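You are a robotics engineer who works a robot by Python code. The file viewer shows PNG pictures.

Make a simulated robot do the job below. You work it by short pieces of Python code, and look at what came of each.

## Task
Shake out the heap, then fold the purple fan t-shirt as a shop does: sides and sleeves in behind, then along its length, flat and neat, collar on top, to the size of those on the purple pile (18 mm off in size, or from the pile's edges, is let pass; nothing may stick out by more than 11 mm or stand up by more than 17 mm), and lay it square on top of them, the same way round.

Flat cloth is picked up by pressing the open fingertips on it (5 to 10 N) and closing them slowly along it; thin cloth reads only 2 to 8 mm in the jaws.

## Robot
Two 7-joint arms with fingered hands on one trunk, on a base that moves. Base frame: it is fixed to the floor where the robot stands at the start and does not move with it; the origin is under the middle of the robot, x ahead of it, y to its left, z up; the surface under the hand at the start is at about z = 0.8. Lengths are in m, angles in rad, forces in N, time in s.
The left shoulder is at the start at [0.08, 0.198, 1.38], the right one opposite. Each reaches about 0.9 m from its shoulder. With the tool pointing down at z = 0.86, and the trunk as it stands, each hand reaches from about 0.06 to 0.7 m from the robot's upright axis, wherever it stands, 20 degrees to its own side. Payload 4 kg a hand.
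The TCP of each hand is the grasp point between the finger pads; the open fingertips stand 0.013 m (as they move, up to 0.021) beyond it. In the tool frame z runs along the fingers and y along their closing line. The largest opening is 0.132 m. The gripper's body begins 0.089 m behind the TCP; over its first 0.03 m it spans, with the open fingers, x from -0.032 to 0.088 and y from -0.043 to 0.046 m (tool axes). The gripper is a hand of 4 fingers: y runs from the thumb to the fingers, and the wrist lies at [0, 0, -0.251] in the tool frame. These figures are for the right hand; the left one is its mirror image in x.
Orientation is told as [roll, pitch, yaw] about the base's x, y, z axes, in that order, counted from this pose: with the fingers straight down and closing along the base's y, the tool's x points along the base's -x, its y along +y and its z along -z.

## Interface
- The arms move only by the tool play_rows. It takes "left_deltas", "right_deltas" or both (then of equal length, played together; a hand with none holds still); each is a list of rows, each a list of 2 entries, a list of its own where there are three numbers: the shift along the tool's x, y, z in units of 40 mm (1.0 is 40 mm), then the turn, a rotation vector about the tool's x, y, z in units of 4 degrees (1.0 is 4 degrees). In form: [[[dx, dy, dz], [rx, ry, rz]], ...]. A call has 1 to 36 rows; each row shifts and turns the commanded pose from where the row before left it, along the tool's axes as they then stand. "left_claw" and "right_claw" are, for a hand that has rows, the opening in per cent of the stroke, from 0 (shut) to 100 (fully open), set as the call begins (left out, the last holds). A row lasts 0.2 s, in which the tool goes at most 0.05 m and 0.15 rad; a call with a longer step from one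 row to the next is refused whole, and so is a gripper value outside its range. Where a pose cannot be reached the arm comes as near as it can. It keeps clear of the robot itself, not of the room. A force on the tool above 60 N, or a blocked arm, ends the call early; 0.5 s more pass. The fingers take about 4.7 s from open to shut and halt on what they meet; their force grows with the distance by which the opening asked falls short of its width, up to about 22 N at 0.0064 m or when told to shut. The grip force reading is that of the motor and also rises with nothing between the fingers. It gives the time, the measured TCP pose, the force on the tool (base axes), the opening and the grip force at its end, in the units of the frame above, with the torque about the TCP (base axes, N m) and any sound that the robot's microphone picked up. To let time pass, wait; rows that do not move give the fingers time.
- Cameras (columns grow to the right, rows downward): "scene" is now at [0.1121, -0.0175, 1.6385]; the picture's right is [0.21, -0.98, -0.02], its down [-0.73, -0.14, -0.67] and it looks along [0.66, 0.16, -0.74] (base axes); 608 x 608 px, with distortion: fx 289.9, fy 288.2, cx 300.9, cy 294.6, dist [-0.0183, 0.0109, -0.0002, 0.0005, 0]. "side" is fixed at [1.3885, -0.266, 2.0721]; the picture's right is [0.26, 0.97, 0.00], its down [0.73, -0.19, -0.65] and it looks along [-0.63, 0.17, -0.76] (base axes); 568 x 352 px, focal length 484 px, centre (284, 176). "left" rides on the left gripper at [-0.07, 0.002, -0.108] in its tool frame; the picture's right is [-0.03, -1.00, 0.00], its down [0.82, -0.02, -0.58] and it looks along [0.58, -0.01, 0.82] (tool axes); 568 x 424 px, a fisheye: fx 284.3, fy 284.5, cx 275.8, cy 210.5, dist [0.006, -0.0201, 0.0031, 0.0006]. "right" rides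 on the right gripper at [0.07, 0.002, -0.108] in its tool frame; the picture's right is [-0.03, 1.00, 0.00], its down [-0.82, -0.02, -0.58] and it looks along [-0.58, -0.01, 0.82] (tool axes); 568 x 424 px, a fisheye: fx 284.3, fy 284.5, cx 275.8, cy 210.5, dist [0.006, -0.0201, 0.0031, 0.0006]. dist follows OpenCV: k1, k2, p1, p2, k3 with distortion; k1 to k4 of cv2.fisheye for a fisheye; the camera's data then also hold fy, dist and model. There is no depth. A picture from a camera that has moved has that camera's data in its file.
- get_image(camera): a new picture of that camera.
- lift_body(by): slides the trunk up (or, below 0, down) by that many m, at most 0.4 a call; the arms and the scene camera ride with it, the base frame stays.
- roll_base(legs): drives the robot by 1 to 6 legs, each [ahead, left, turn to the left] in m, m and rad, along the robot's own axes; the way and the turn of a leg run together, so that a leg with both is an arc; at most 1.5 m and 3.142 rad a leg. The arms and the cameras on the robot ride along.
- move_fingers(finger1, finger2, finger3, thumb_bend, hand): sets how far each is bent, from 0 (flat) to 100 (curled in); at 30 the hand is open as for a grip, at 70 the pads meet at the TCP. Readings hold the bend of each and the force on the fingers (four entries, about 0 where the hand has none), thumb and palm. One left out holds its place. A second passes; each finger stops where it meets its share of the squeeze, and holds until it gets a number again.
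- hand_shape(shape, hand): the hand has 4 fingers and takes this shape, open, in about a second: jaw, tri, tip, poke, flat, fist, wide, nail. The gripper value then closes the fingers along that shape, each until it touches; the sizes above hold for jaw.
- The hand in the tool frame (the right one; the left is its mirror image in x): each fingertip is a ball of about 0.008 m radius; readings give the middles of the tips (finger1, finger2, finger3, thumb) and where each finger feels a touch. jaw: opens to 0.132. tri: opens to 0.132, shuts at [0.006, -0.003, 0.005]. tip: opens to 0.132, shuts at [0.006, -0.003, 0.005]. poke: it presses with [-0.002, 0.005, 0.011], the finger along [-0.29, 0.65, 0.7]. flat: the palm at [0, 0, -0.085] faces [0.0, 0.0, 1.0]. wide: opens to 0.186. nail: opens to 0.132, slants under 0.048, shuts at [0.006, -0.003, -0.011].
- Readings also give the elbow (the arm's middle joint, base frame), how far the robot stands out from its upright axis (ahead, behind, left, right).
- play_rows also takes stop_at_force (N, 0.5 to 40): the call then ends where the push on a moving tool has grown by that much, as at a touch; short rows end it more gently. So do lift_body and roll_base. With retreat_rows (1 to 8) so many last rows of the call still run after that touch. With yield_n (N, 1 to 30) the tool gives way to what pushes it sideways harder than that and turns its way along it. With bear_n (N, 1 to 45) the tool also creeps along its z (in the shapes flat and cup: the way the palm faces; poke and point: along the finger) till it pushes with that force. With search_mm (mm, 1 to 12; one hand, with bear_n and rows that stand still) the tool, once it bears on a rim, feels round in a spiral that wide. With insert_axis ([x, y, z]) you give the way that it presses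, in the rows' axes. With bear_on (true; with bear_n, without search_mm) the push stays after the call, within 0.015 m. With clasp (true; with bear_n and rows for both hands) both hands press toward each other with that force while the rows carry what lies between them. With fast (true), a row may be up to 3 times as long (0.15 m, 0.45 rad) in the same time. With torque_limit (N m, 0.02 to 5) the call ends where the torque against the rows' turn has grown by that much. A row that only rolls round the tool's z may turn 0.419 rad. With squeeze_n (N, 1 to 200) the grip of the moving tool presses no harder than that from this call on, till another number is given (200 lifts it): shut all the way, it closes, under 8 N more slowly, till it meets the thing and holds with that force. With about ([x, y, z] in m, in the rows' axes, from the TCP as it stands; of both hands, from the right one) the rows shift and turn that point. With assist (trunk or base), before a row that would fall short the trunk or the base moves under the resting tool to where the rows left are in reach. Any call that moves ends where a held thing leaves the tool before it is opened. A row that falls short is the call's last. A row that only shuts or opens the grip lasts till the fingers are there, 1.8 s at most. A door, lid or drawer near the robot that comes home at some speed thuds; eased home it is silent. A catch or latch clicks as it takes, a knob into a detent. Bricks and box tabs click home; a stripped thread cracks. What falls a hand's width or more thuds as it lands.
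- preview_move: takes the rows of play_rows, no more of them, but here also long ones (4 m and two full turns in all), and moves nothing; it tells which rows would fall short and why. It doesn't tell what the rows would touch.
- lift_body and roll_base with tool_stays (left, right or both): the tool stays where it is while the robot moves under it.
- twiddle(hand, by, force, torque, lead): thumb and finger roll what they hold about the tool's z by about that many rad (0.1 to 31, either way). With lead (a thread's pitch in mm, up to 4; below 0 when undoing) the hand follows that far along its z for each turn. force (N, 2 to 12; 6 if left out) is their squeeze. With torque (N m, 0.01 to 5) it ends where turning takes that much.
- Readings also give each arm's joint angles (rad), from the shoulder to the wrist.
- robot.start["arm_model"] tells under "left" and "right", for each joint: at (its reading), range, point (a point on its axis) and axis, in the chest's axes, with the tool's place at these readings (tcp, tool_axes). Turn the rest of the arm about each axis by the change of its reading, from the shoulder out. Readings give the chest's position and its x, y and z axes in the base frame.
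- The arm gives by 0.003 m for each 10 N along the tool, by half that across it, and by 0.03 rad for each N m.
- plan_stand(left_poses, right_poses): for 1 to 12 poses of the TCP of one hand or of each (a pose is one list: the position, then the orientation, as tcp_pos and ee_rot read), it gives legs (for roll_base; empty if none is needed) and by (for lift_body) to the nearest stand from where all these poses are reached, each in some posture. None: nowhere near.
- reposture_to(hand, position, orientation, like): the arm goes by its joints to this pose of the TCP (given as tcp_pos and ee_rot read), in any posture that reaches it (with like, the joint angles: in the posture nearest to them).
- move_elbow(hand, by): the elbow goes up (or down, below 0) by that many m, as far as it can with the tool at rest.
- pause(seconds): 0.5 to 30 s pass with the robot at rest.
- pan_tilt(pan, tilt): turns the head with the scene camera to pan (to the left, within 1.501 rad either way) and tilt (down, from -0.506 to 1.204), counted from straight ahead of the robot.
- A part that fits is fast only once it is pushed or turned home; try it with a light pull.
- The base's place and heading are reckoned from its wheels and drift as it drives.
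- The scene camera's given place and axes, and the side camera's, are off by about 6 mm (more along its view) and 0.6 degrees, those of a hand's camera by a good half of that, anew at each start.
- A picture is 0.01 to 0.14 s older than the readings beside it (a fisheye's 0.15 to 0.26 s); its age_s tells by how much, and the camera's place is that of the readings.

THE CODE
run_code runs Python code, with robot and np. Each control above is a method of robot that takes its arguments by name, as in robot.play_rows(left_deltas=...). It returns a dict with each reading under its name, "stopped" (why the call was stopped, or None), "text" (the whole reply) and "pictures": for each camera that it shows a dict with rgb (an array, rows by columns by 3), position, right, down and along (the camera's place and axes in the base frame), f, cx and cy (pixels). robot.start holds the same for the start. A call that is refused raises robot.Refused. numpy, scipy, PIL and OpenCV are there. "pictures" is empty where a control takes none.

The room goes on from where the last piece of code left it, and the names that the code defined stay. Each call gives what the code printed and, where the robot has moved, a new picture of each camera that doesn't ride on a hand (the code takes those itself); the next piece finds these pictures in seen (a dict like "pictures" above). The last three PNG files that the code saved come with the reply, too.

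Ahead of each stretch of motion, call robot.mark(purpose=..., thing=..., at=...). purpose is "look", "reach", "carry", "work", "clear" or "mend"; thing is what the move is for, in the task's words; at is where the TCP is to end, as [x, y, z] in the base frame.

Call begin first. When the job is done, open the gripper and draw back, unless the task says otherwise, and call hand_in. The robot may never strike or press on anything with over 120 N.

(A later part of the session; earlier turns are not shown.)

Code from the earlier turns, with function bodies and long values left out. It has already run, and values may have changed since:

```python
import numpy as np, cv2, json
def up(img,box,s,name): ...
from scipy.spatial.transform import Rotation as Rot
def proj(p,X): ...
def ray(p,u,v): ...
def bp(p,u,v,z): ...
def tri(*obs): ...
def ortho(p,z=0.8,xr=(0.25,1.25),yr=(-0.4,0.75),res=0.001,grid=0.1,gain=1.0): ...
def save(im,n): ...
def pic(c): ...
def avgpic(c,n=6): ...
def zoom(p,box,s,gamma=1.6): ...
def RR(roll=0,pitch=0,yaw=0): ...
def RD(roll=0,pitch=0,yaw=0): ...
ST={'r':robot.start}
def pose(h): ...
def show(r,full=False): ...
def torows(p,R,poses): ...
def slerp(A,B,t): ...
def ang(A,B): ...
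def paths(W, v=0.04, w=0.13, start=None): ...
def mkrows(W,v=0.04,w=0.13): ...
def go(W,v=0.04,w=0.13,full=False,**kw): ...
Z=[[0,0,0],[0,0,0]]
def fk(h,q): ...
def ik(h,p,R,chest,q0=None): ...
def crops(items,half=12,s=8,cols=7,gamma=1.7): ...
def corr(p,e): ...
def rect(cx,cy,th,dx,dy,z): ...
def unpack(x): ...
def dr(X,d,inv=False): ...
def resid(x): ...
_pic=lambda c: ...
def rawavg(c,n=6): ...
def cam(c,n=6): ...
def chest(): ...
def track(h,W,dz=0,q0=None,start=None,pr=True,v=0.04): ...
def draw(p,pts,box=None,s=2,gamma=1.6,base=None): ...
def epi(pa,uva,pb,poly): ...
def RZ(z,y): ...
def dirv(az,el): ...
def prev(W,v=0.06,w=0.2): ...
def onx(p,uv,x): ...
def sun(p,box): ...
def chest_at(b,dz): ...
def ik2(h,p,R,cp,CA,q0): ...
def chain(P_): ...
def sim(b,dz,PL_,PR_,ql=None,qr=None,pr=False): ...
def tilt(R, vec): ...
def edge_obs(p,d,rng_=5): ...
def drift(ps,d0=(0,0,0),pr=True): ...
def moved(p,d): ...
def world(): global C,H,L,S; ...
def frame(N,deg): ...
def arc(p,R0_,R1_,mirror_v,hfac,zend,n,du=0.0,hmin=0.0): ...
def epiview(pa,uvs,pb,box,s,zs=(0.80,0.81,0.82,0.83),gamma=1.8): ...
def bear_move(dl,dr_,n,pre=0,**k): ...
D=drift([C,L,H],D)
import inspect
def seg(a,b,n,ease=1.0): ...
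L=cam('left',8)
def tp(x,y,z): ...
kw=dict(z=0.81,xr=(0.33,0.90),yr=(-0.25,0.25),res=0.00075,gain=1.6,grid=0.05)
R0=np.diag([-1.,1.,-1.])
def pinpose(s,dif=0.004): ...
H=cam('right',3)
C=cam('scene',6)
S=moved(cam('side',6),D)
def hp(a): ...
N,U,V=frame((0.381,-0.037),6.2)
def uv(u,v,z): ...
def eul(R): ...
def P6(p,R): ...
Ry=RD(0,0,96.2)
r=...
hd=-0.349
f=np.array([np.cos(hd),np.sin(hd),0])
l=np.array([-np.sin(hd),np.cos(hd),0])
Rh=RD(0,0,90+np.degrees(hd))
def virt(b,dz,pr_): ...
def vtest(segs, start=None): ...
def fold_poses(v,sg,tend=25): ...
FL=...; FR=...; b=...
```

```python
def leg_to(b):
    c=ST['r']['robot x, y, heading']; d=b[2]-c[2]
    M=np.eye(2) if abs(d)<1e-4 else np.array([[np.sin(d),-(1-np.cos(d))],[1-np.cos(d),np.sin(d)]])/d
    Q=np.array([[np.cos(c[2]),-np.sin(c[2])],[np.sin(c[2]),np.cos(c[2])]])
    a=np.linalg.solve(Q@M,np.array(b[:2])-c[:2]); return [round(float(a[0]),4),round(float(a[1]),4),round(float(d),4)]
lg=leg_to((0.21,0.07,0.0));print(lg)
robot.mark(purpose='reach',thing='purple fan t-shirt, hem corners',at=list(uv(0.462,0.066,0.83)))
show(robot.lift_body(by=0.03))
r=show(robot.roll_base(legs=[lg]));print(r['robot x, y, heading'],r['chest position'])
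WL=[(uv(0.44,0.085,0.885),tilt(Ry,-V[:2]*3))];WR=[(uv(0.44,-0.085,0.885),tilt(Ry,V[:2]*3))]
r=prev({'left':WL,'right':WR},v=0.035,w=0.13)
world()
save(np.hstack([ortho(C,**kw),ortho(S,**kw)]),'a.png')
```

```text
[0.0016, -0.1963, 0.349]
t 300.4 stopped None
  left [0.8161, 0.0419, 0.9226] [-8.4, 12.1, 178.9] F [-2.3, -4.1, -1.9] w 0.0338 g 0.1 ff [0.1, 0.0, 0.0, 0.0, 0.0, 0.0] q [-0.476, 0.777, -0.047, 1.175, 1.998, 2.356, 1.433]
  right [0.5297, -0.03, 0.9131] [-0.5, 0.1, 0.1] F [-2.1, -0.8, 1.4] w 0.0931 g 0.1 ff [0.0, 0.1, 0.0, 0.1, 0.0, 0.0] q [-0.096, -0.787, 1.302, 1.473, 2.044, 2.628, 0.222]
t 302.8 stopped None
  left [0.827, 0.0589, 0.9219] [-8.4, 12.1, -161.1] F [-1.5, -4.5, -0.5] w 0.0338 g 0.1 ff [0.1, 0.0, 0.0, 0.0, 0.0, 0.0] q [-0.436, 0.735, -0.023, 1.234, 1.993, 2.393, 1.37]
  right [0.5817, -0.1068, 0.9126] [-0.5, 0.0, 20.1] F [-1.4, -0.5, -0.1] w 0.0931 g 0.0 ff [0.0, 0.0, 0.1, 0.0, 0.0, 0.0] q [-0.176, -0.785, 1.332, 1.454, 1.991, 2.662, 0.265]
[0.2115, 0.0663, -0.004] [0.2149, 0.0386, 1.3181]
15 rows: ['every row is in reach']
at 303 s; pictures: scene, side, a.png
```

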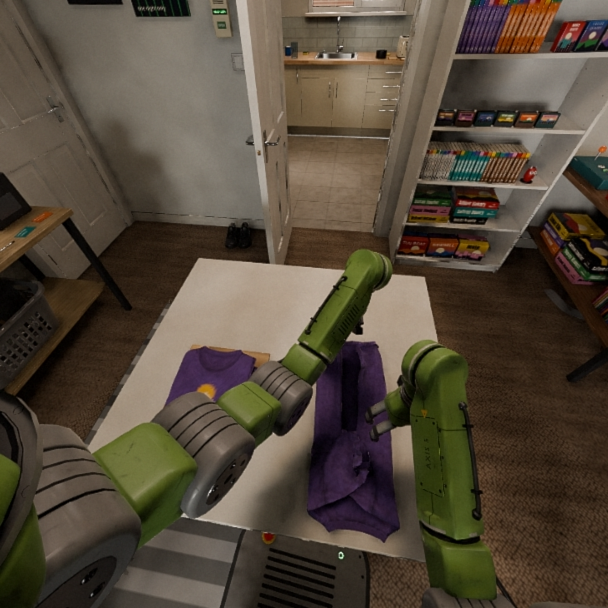

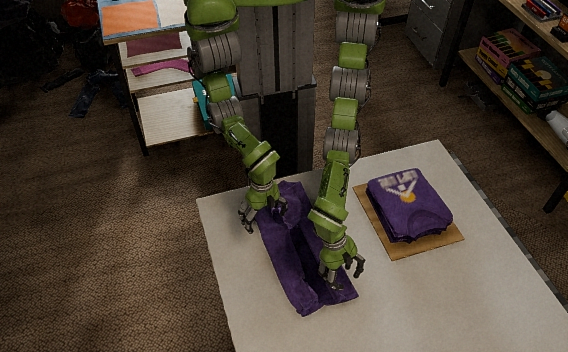

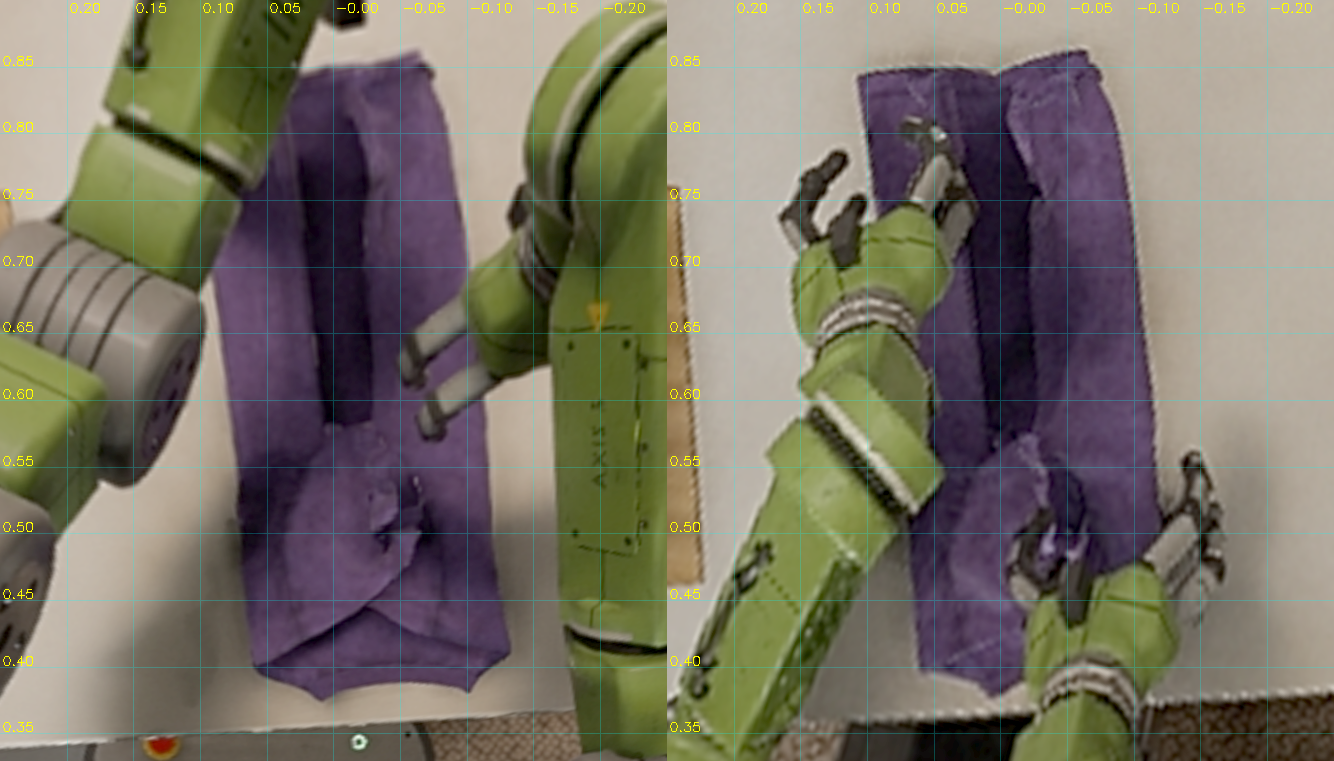

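```python
D=drift([C,L,H],D);print(D)
WL=[(uv(0.445,0.08,0.875),tilt(Ry,-V[:2]*3))];WR=[(uv(0.455,-0.075,0.875),tilt(Ry,V[:2]*3))]
r=prev({'left':WL,'right':WR},v=0.03,w=0.13)
if 'every row' in r['text']:
    r=go({'left':WL,'right':WR},v=0.03,w=0.13,left_claw=26,right_claw=26)
world()
save(np.hstack([zoom(L,(0,0,568,424),1.5),zoom(H,(0,0,568,424),1.5)]),'b.png')
k4=dict(z=0.807,xr=(0.72,0.90),yr=(-0.13,0.15),res=0.0004,gain=1.7,grid=0.02)
save(np.vstack([np.hstack([ortho(L,**k4),ortho(H,**k4)]),np.hstack([ortho(C,**k4),ortho(S,**k4)])]),'a.png')
```

```text
n 178 d [0.0042 0.0019 0.0012] pile shift [0.0037 0.0026 0.    ] shirt shift [0.0042 0.0026 0.    ] med 0.46
[0.0042 0.0019 0.0012]
15 rows: ['every row is in reach']
t 306.4 stopped None
  left [0.8135, 0.0907, 0.8759] [-0.3, 3.1, 96.1] F [0.5, -3.8, -1.5] w 0.0338 g 0.1 ff [0.0, 0.0, 0.0, 0.0, 0.0, 0.1] q [-0.258, 0.613, 0.077, 1.175, 2.363, 2.311, -0.463]
  right [0.84, -0.0619, 0.8775] [-0.1, -2.9, 96.2] F [-4.7, -5.8, 0.1] w 0.0338 g 0.2 ff [0.1, 0.1, 0.1, 0.0, 0.0, 0.1] q [-0.145, 0.473, 0.693, 0.515, 2.473, 2.065, -0.658]
at 306 s; pictures: scene, side, b.png, a.png
```

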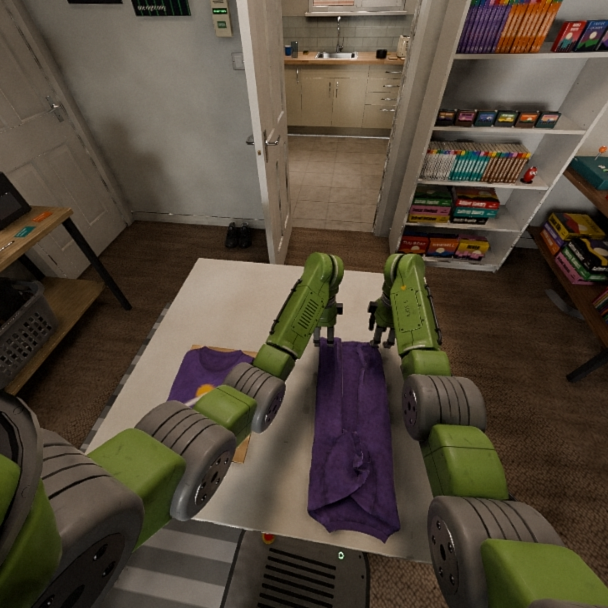

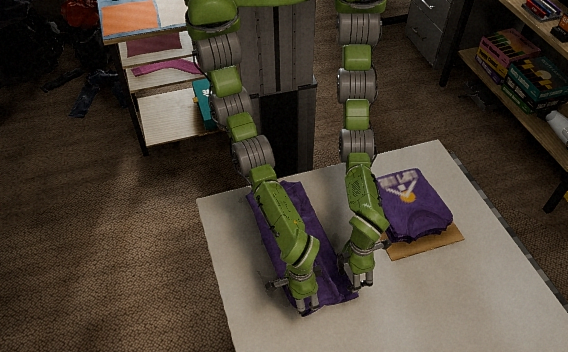

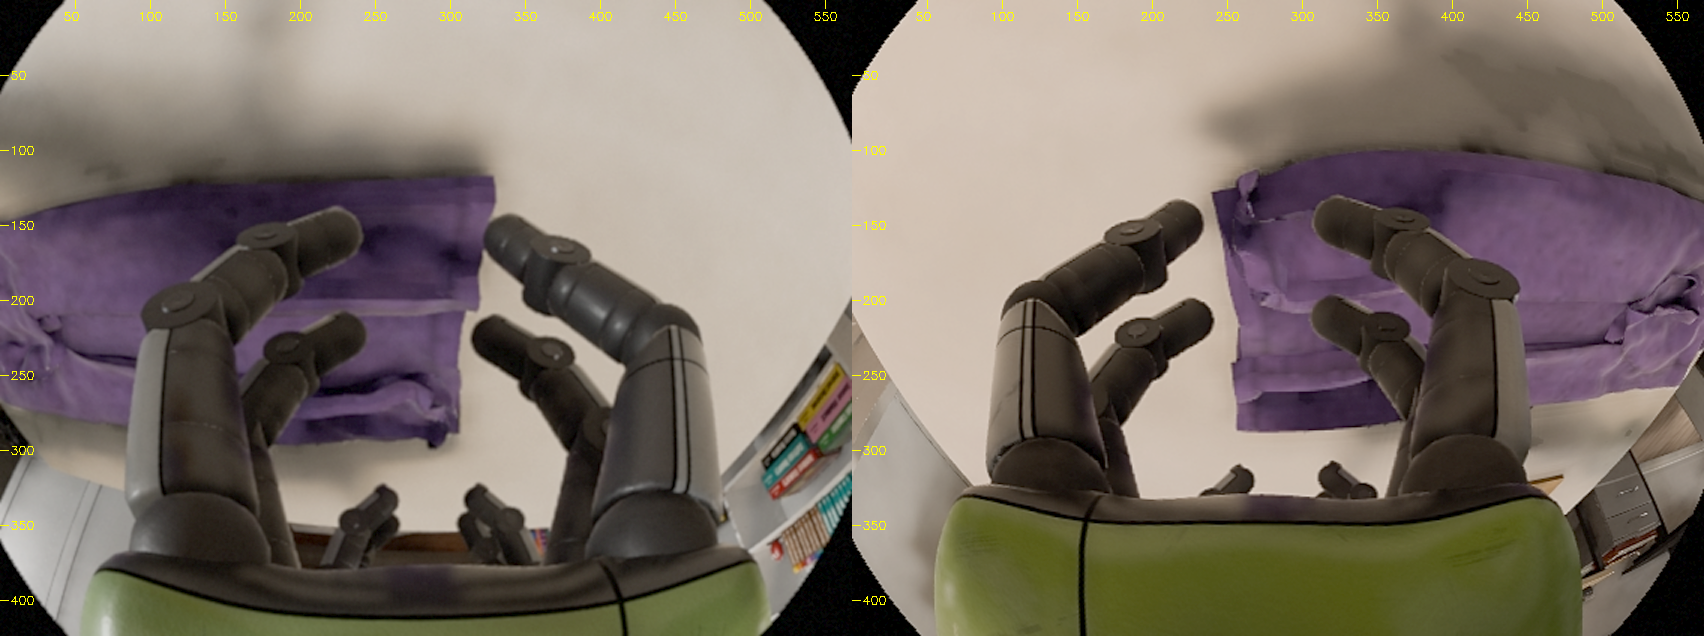

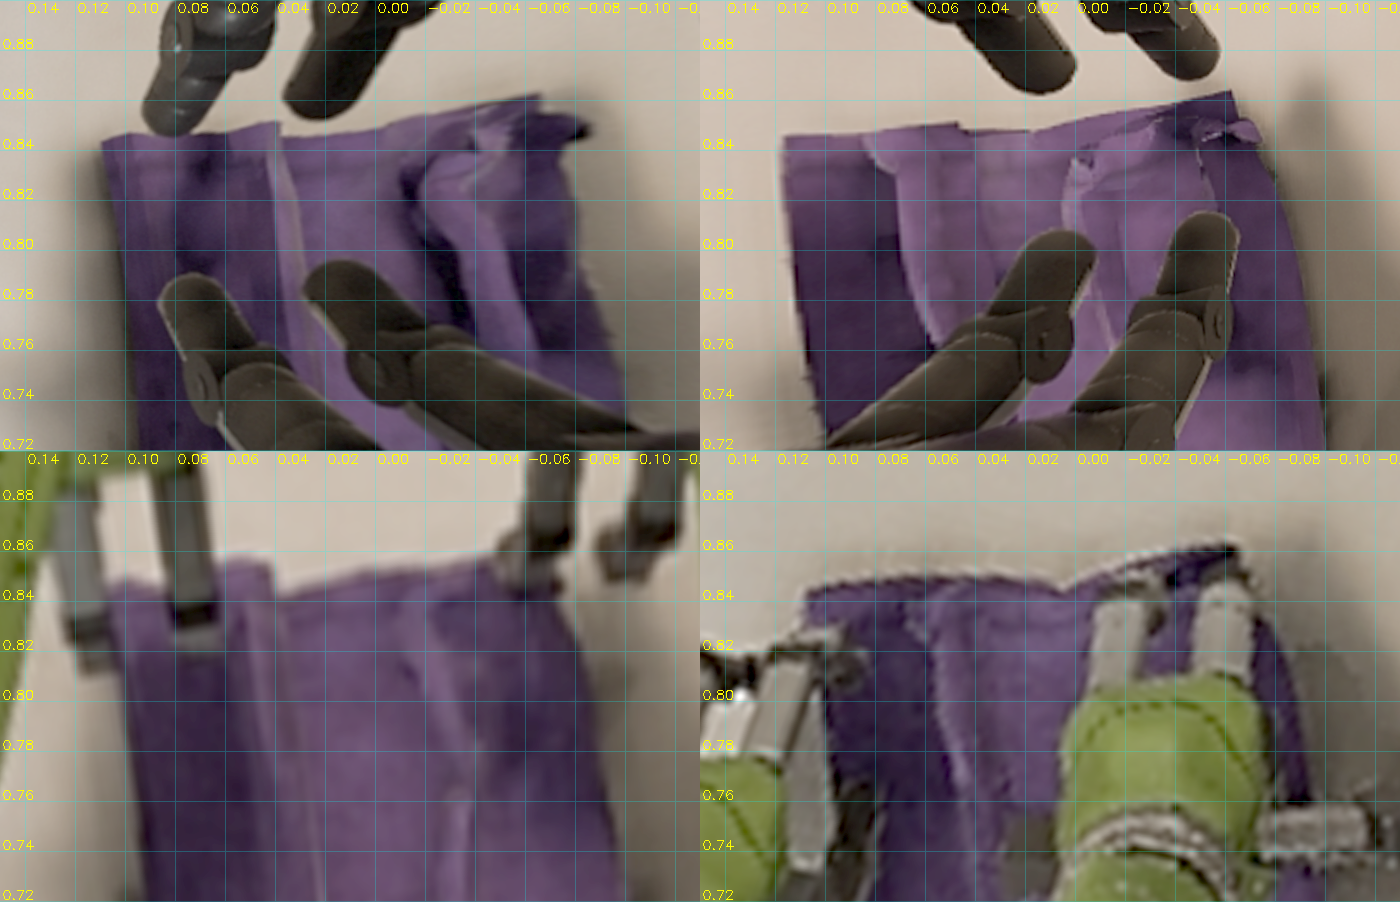

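```python
C=cam('scene',12);S=moved(cam('side',12),D)
k5=dict(z=0.860,xr=(0.44,0.78),yr=(0.21,0.51),res=0.0005,gain=1.9,grid=0.02)
save(np.hstack([ortho(C,**k5),ortho(S,**k5)]),'a.png')
save(np.hstack([zoom(S,(350,155,475,270),7,gamma=2.2),cv2.resize(zoom(C,(160,335,280,420),7,gamma=2.2),(840,595)).repeat(1,0).tolist() and np.vstack([zoom(C,(160,335,280,420),7,gamma=2.2),np.zeros((805-595,840,3),np.uint8)])]),'b.png')
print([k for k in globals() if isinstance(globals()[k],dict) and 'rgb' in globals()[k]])
st=robot.start['pictures'];print(st.keys())
```

```text
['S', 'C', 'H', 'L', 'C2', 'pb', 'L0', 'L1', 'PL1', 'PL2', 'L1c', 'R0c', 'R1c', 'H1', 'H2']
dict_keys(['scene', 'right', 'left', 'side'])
at 306 s; pictures: a.png, b.png
```

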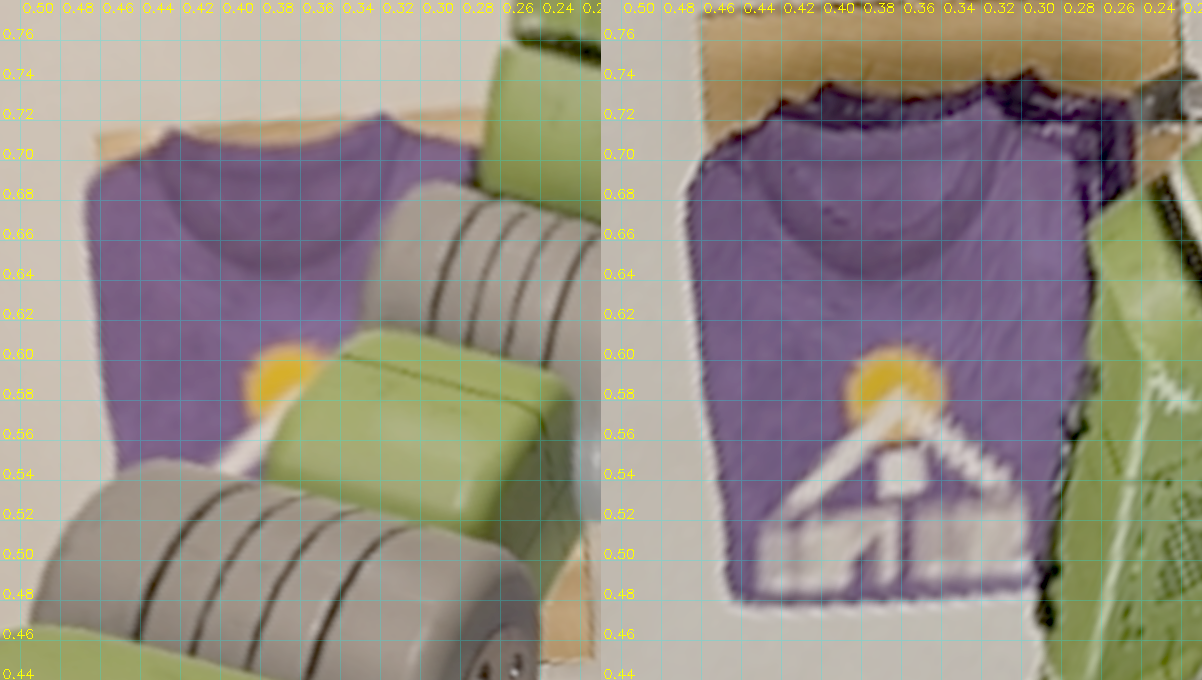

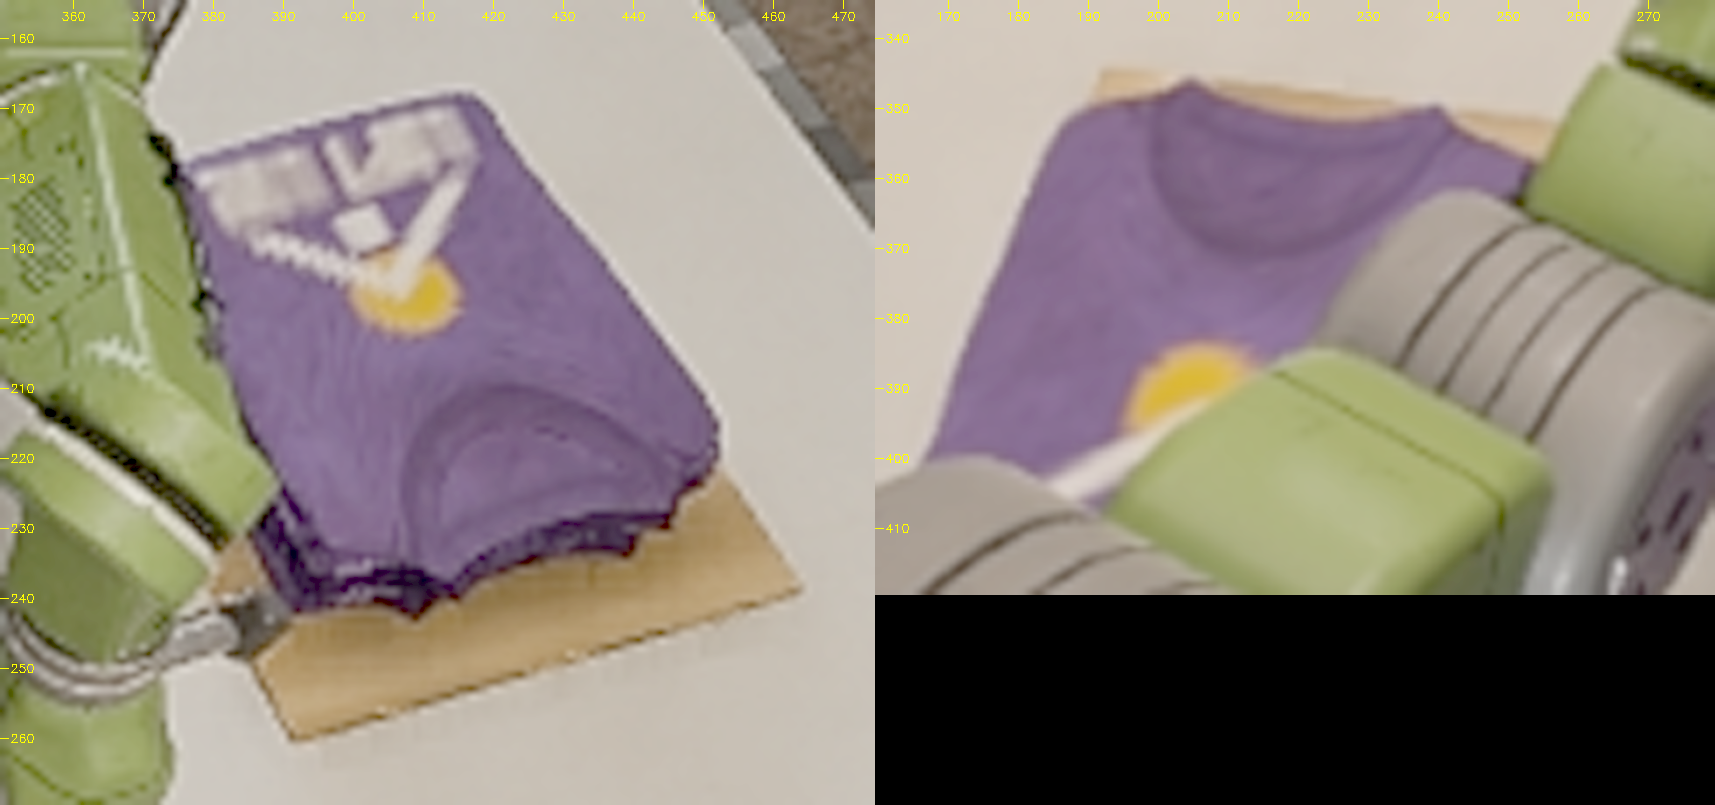

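```python
RLg=tilt(Ry,-V[:2]*3-U[:2]*1);RRg=tilt(Ry,V[:2]*3-U[:2]*1)
GL=np.array([0.842,0.080,0.823]);GR=np.array([0.851,-0.040,0.823])
WL=[(GL+[-0.002,0.003,0.022],RLg),(GL,RLg)];WR=[(GR+[-0.002,-0.004,0.022],RRg),(GR,RRg)]
r=prev({'left':WL+[(GL-[0,0,0.008],RLg)],'right':WR+[(GR-[0,0,0.008],RRg)]},v=0.012)
if 'every row' in r['text']:
    robot.mark(purpose='reach',thing='purple fan t-shirt, hem corners',at=list(GL))
    r=go({'left':WL,'right':WR},v=[0.015,0.011])
    r=show(robot.play_rows(left_deltas=[Z]*7,right_deltas=[Z]*7,bear_n=6))
    L=cam('left',3);H=cam('right',3)
    save(np.hstack([zoom(L,(0,0,568,424),1.5),zoom(H,(0,0,568,424),1.5)]),'b.png')
```

```text
7 rows: ['every row is in reach']
t 308.7 stopped None
  left [0.8416, 0.0809, 0.8235] [0.9, 2.9, 96.2] F [-0.7, -3.1, -0.7] w 0.0338 g 0.0 ff [0.0, 0.0, 0.1, 0.1, 0.1, 0.0] q [-0.262, 0.829, -0.093, 0.859, 2.59, 1.927, -0.251]
  right [0.8504, -0.04, 0.8221] [0.9, -2.9, 96.1] F [-3.9, -5.8, -0.5] w 0.0338 g 0.2 ff [0.0, 0.1, 0.1, 0.0, 0.1, 0.1] q [-0.178, 0.674, 0.386, 0.435, 2.599, 1.824, -0.506]
t 310.6 stopped None
  left [0.8413, 0.0806, 0.8177] [1.0, 2.8, 96.2] F [-1.4, -2.7, 5.5] w 0.0344 g 0.2 ff [0.0, 0.0, 0.0, 0.0, 0.1, 0.0] q [-0.264, 0.852, -0.11, 0.819, 2.611, 1.883, -0.232]
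  right [0.8506, -0.0398, 0.8178] [1.0, -2.7, 96.1] F [-3.9, -5.8, 7.4] w 0.0331 g 0.0 ff [0.0, 0.0, 0.0, 0.1, 0.1, 0.0] q [-0.18, 0.707, 0.344, 0.419, 2.609, 1.794, -0.49]
at 311 s; pictures: scene, side, b.png
```

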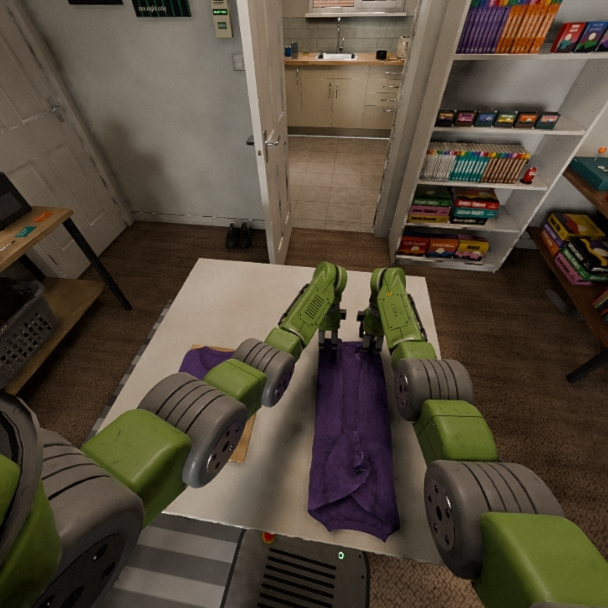

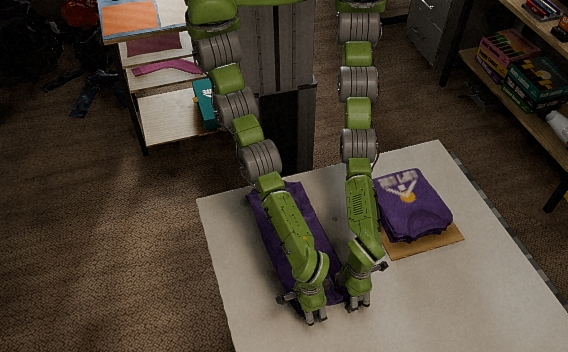

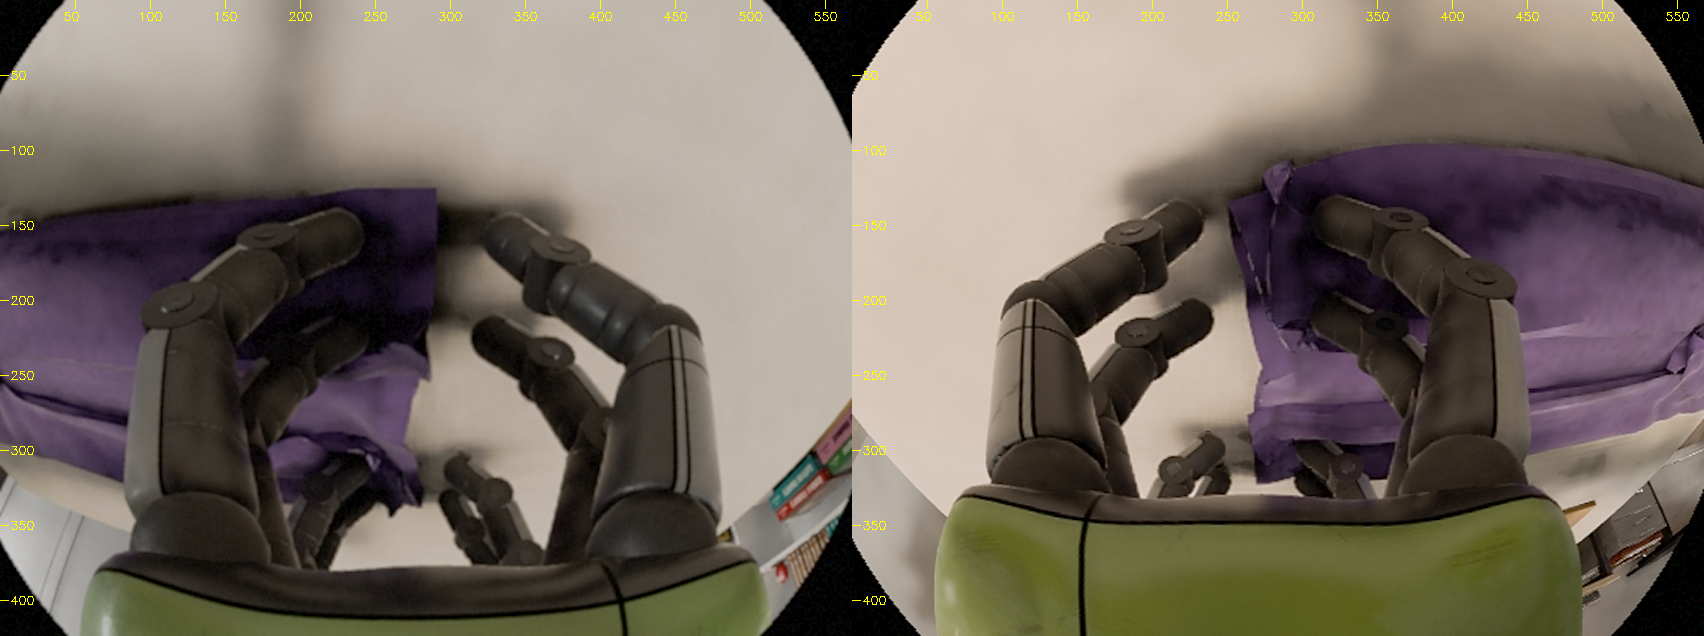

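```python
r=show(robot.play_rows(left_deltas=[Z]*8,right_deltas=[Z]*8,bear_n=6,left_claw=0,right_claw=0))
world()
save(np.hstack([zoom(L,(0,0,568,424),1.5),zoom(H,(0,0,568,424),1.5)]),'b.png')
save(np.hstack([ortho(C,**kw),ortho(S,**kw)]),'a.png')
save(np.hstack([zoom(L,(200,90,350,370),3.2,2),zoom(H,(200,90,350,370),3.2,2)]),'c.png')
```

```text
t 314.2 stopped None
  left [0.8421, 0.0806, 0.818] [0.8, 3.0, 96.1] F [-2.9, -2.4, 6.4] w 0.0 g 22.7 ff [0.1, 0.0, 0.0, 0.1, 0.0, 0.0] q [-0.262, 0.848, -0.11, 0.824, 2.615, 1.88, -0.232]
  right [0.8508, -0.0396, 0.8175] [0.8, -2.9, 96.2] F [-4.8, -6.5, 5.5] w 0.0 g 21.9 ff [0.1, 0.0, 0.0, 0.1, 0.0, 0.0] q [-0.178, 0.702, 0.347, 0.424, 2.613, 1.792, -0.494]
at 314 s; pictures: scene, side, b.png, a.png, c.png
```

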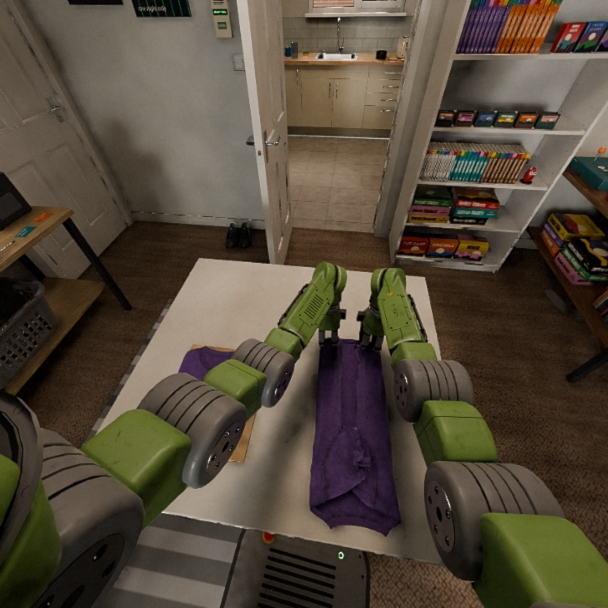

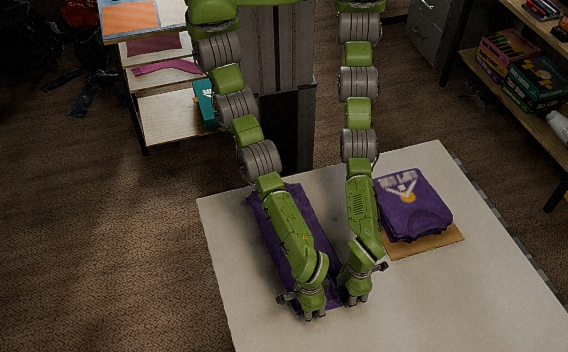

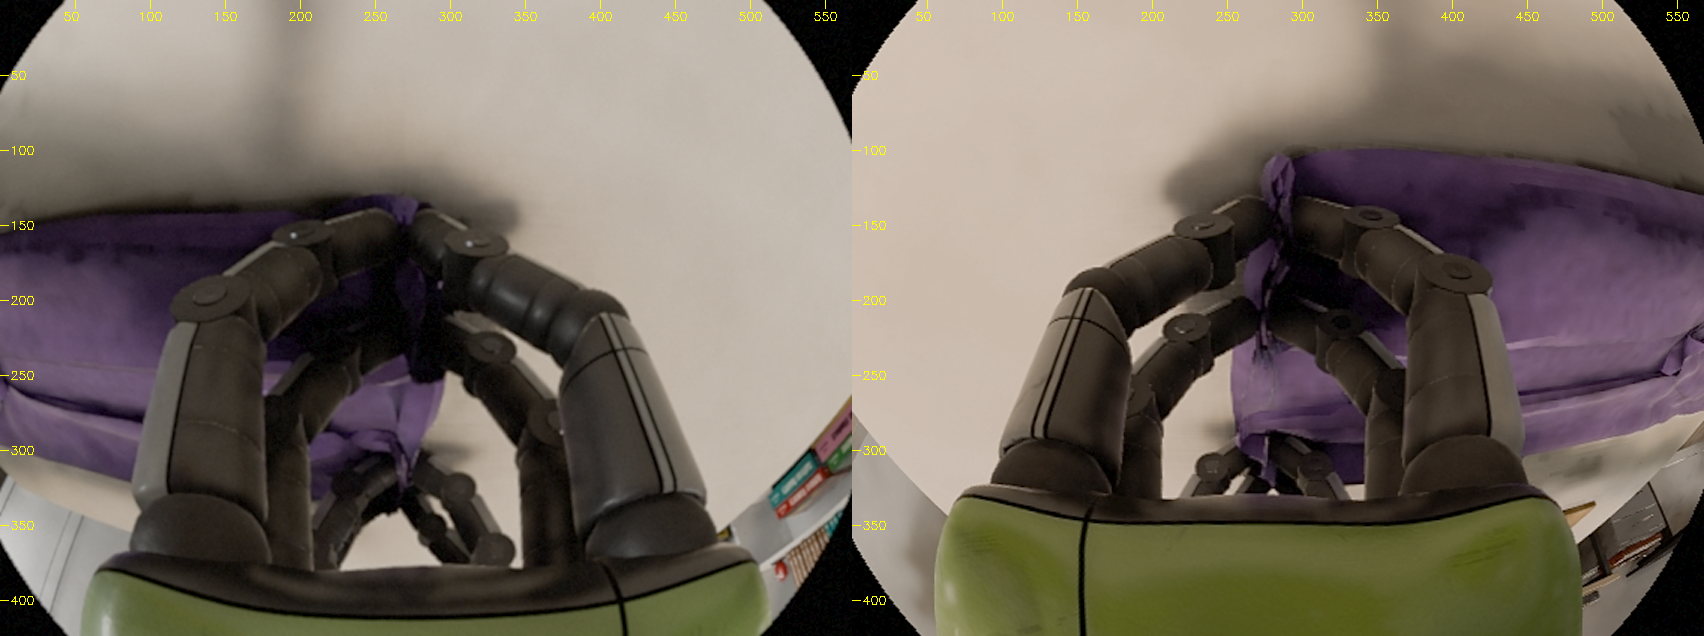

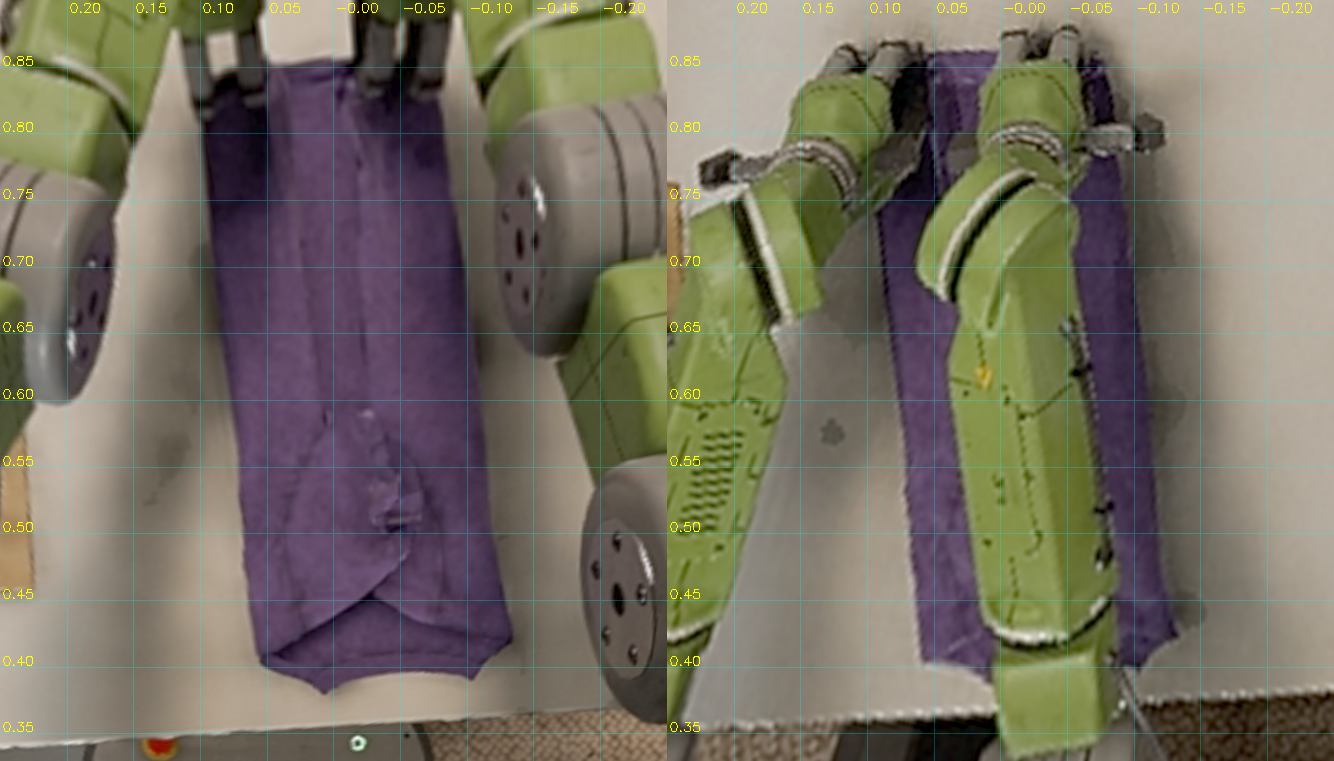

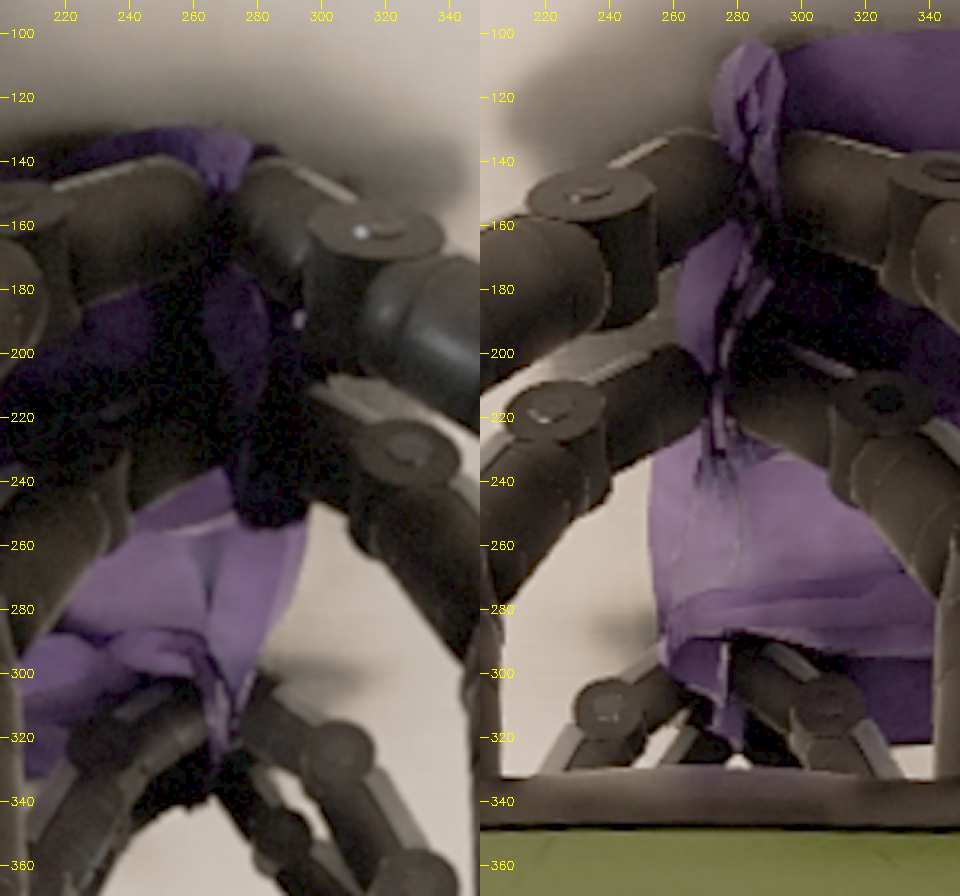

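```python
N,U,V=frame((0.385,-0.0425),6.7)
Ry=RD(0,0,96.7)
def touv(p): return float((np.array(p)-N)@U),float((np.array(p)-N)@V)
def larc(h,uend,zend,Rend,hh,n):
    p,R=pose(h);u0,v0=touv(p);out=[]
    for k in range(1,n+1):
        t=k/n;th=np.pi*t
        out.append((uv(u0+(uend-u0)*(1-np.cos(th))/2-0.012*np.sin(th)*(1-t),v0,p[2]+(zend-p[2])*t+hh*np.sin(th)),slerp(R,Rend,t)))
    return out
RLe=tilt(Ry,-V[:2]*3+U[:2]*18);RRe=tilt(Ry,V[:2]*3+U[:2]*18)
AL=larc('left',0.062,0.842,RLe,0.14,26);AR=larc('right',0.066,0.842,RRe,0.14,26)
rl=torows(*pose('left'),AL);rr=torows(*pose('right'),AR)
r=robot.preview_move(left_deltas=rl,right_deltas=rr);print(r['text'])
if 'every row' in r['text']:
    robot.mark(purpose='work',thing='purple fan t-shirt: fold along its length',at=list(AL[-1][0]))
    show(robot.play_rows(left_deltas=rl[:10],right_deltas=rr[:10]))
    world()
    save(np.hstack([zoom(L,(0,0,568,424),1.5),zoom(H,(0,0,568,424),1.5)]),'b.png')
    save(np.hstack([zoom(C,(270,280,440,560),3),cv2.resize(zoom(S,(220,150,400,330),4),(840,840))]),'a.png')
```

```text
every row is in reach
left fingertips at the last pose, as now bent (base frame): [[0.424, 0.047, 0.83], [0.432, 0.012, 0.832], [0.448, 0.014, 0.836], [0.438, 0.049, 0.835]]
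right fingertips at the last pose, as now bent (base frame): [[0.447, -0.105, 0.831], [0.447, -0.068, 0.832], [0.462, -0.067, 0.838], [0.463, -0.104, 0.835]]
t 317.6 stopped None
  left [0.7034, 0.0639, 0.9551] [-6.2, 2.8, 96.3] F [-1.2, -3.5, -0.9] w 0.0 g 22.1 ff [0.0, 0.0, 0.0, 0.1, 0.1, 0.0] q [-0.408, 0.024, 0.754, 1.414, 1.838, 2.88, -0.785]
  right [0.7161, -0.0556, 0.9549] [-6.4, -3.3, 96.4] F [-3.8, -5.6, -0.6] w 0.0 g 22.4 ff [0.1, 0.1, 0.0, 0.1, 0.0, 0.0] q [-0.206, -0.286, 1.339, 0.974, 2.206, 2.471, -0.857]
at 318 s; pictures: scene, side, b.png, a.png
```

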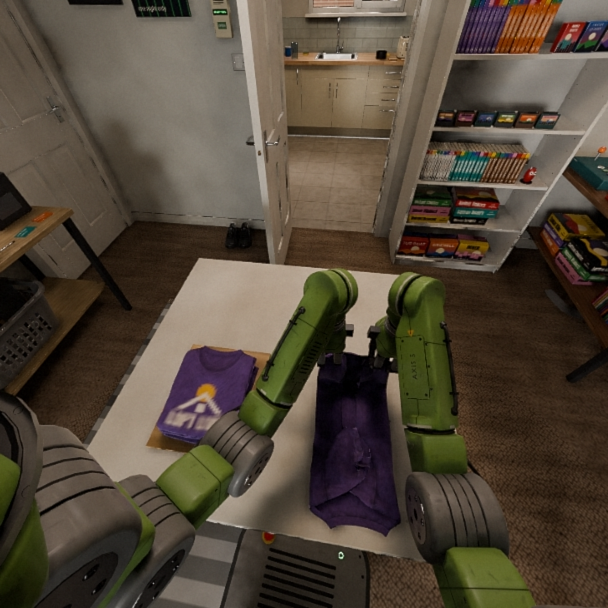

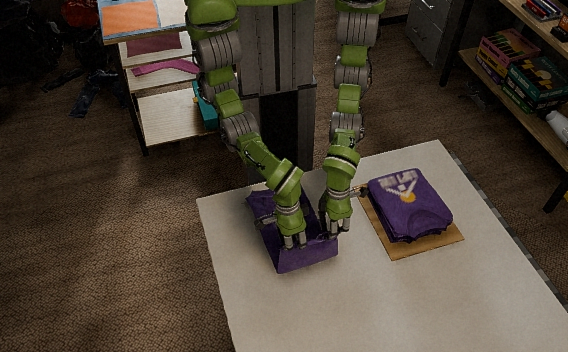

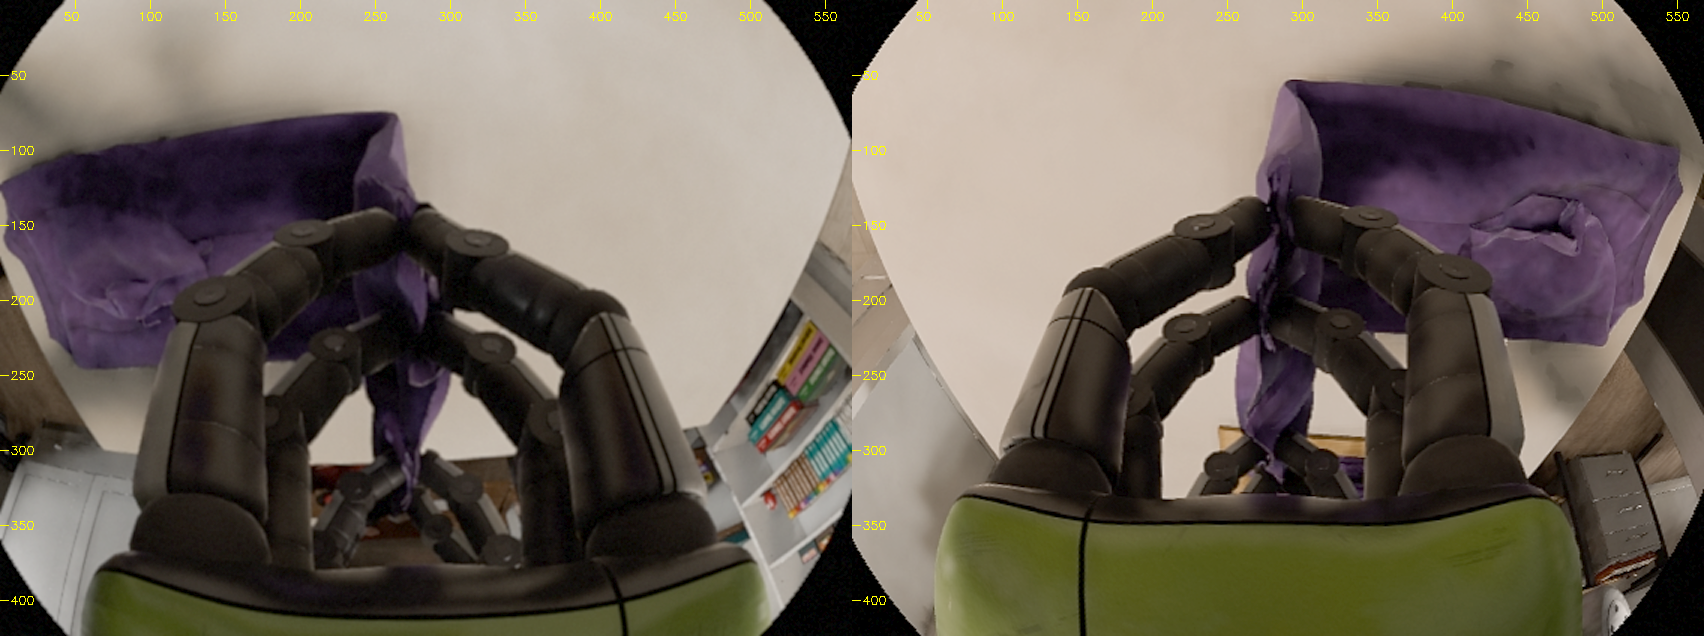

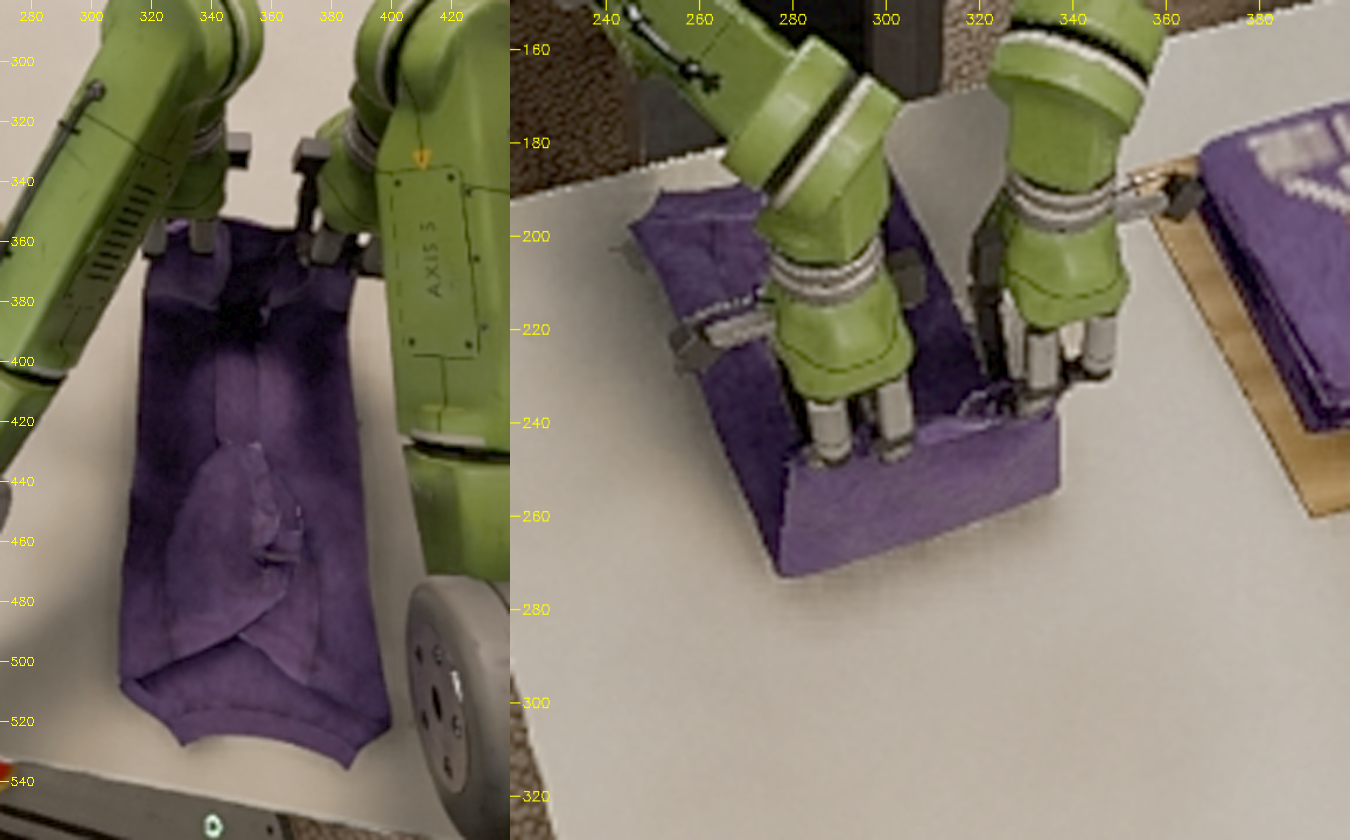

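```python
r=robot.preview_move(left_deltas=rl[10:],right_deltas=rr[10:]);print(r['text'][:200])
if 'every row' in r['text']:
    show(robot.play_rows(left_deltas=rl[10:],right_deltas=rr[10:]))
    world()
    save(np.hstack([zoom(L,(0,0,568,424),1.5),zoom(H,(0,0,568,424),1.5)]),'b.png')
    k6=dict(z=0.812,xr=(0.34,0.70),yr=(-0.19,0.13),res=0.0005,gain=1.7,grid=0.02)
    save(np.hstack([ortho(C,**k6),ortho(S,**k6)]),'a.png')
    save(np.hstack([ortho(L,**k6),ortho(H,**k6)]),'c.png')
```

```text
every row is in reach
left fingertips at the last pose, as now bent (base frame): [[0.424, 0.047, 0.831], [0.432, 0.012, 0.832], [0.448, 0.014, 0.836], [0.438, 0.049, 0.835]]
right fingertips at the l
t 322.1 stopped None
  left [0.4351, 0.031, 0.8419] [-17.5, 3.1, 96.7] F [0.1, -4.0, 0.8] w 0.0 g 22.1 ff [0.1, 0.1, 0.0, 0.1, 0.0, 0.1] q [-1.255, -0.728, 0.682, 1.934, 2.094, 2.173, 0.553]
  right [0.4554, -0.0856, 0.8393] [-17.7, -3.6, 97.5] F [-2.6, -4.7, 0.1] w 0.0 g 22.5 ff [0.0, 0.0, 0.1, 0.1, 0.0, 0.0] q [-0.436, -1.077, 0.517, 2.272, 2.574, 1.691, -0.202]
at 325 s; pictures: scene, side, b.png, a.png, c.png
```

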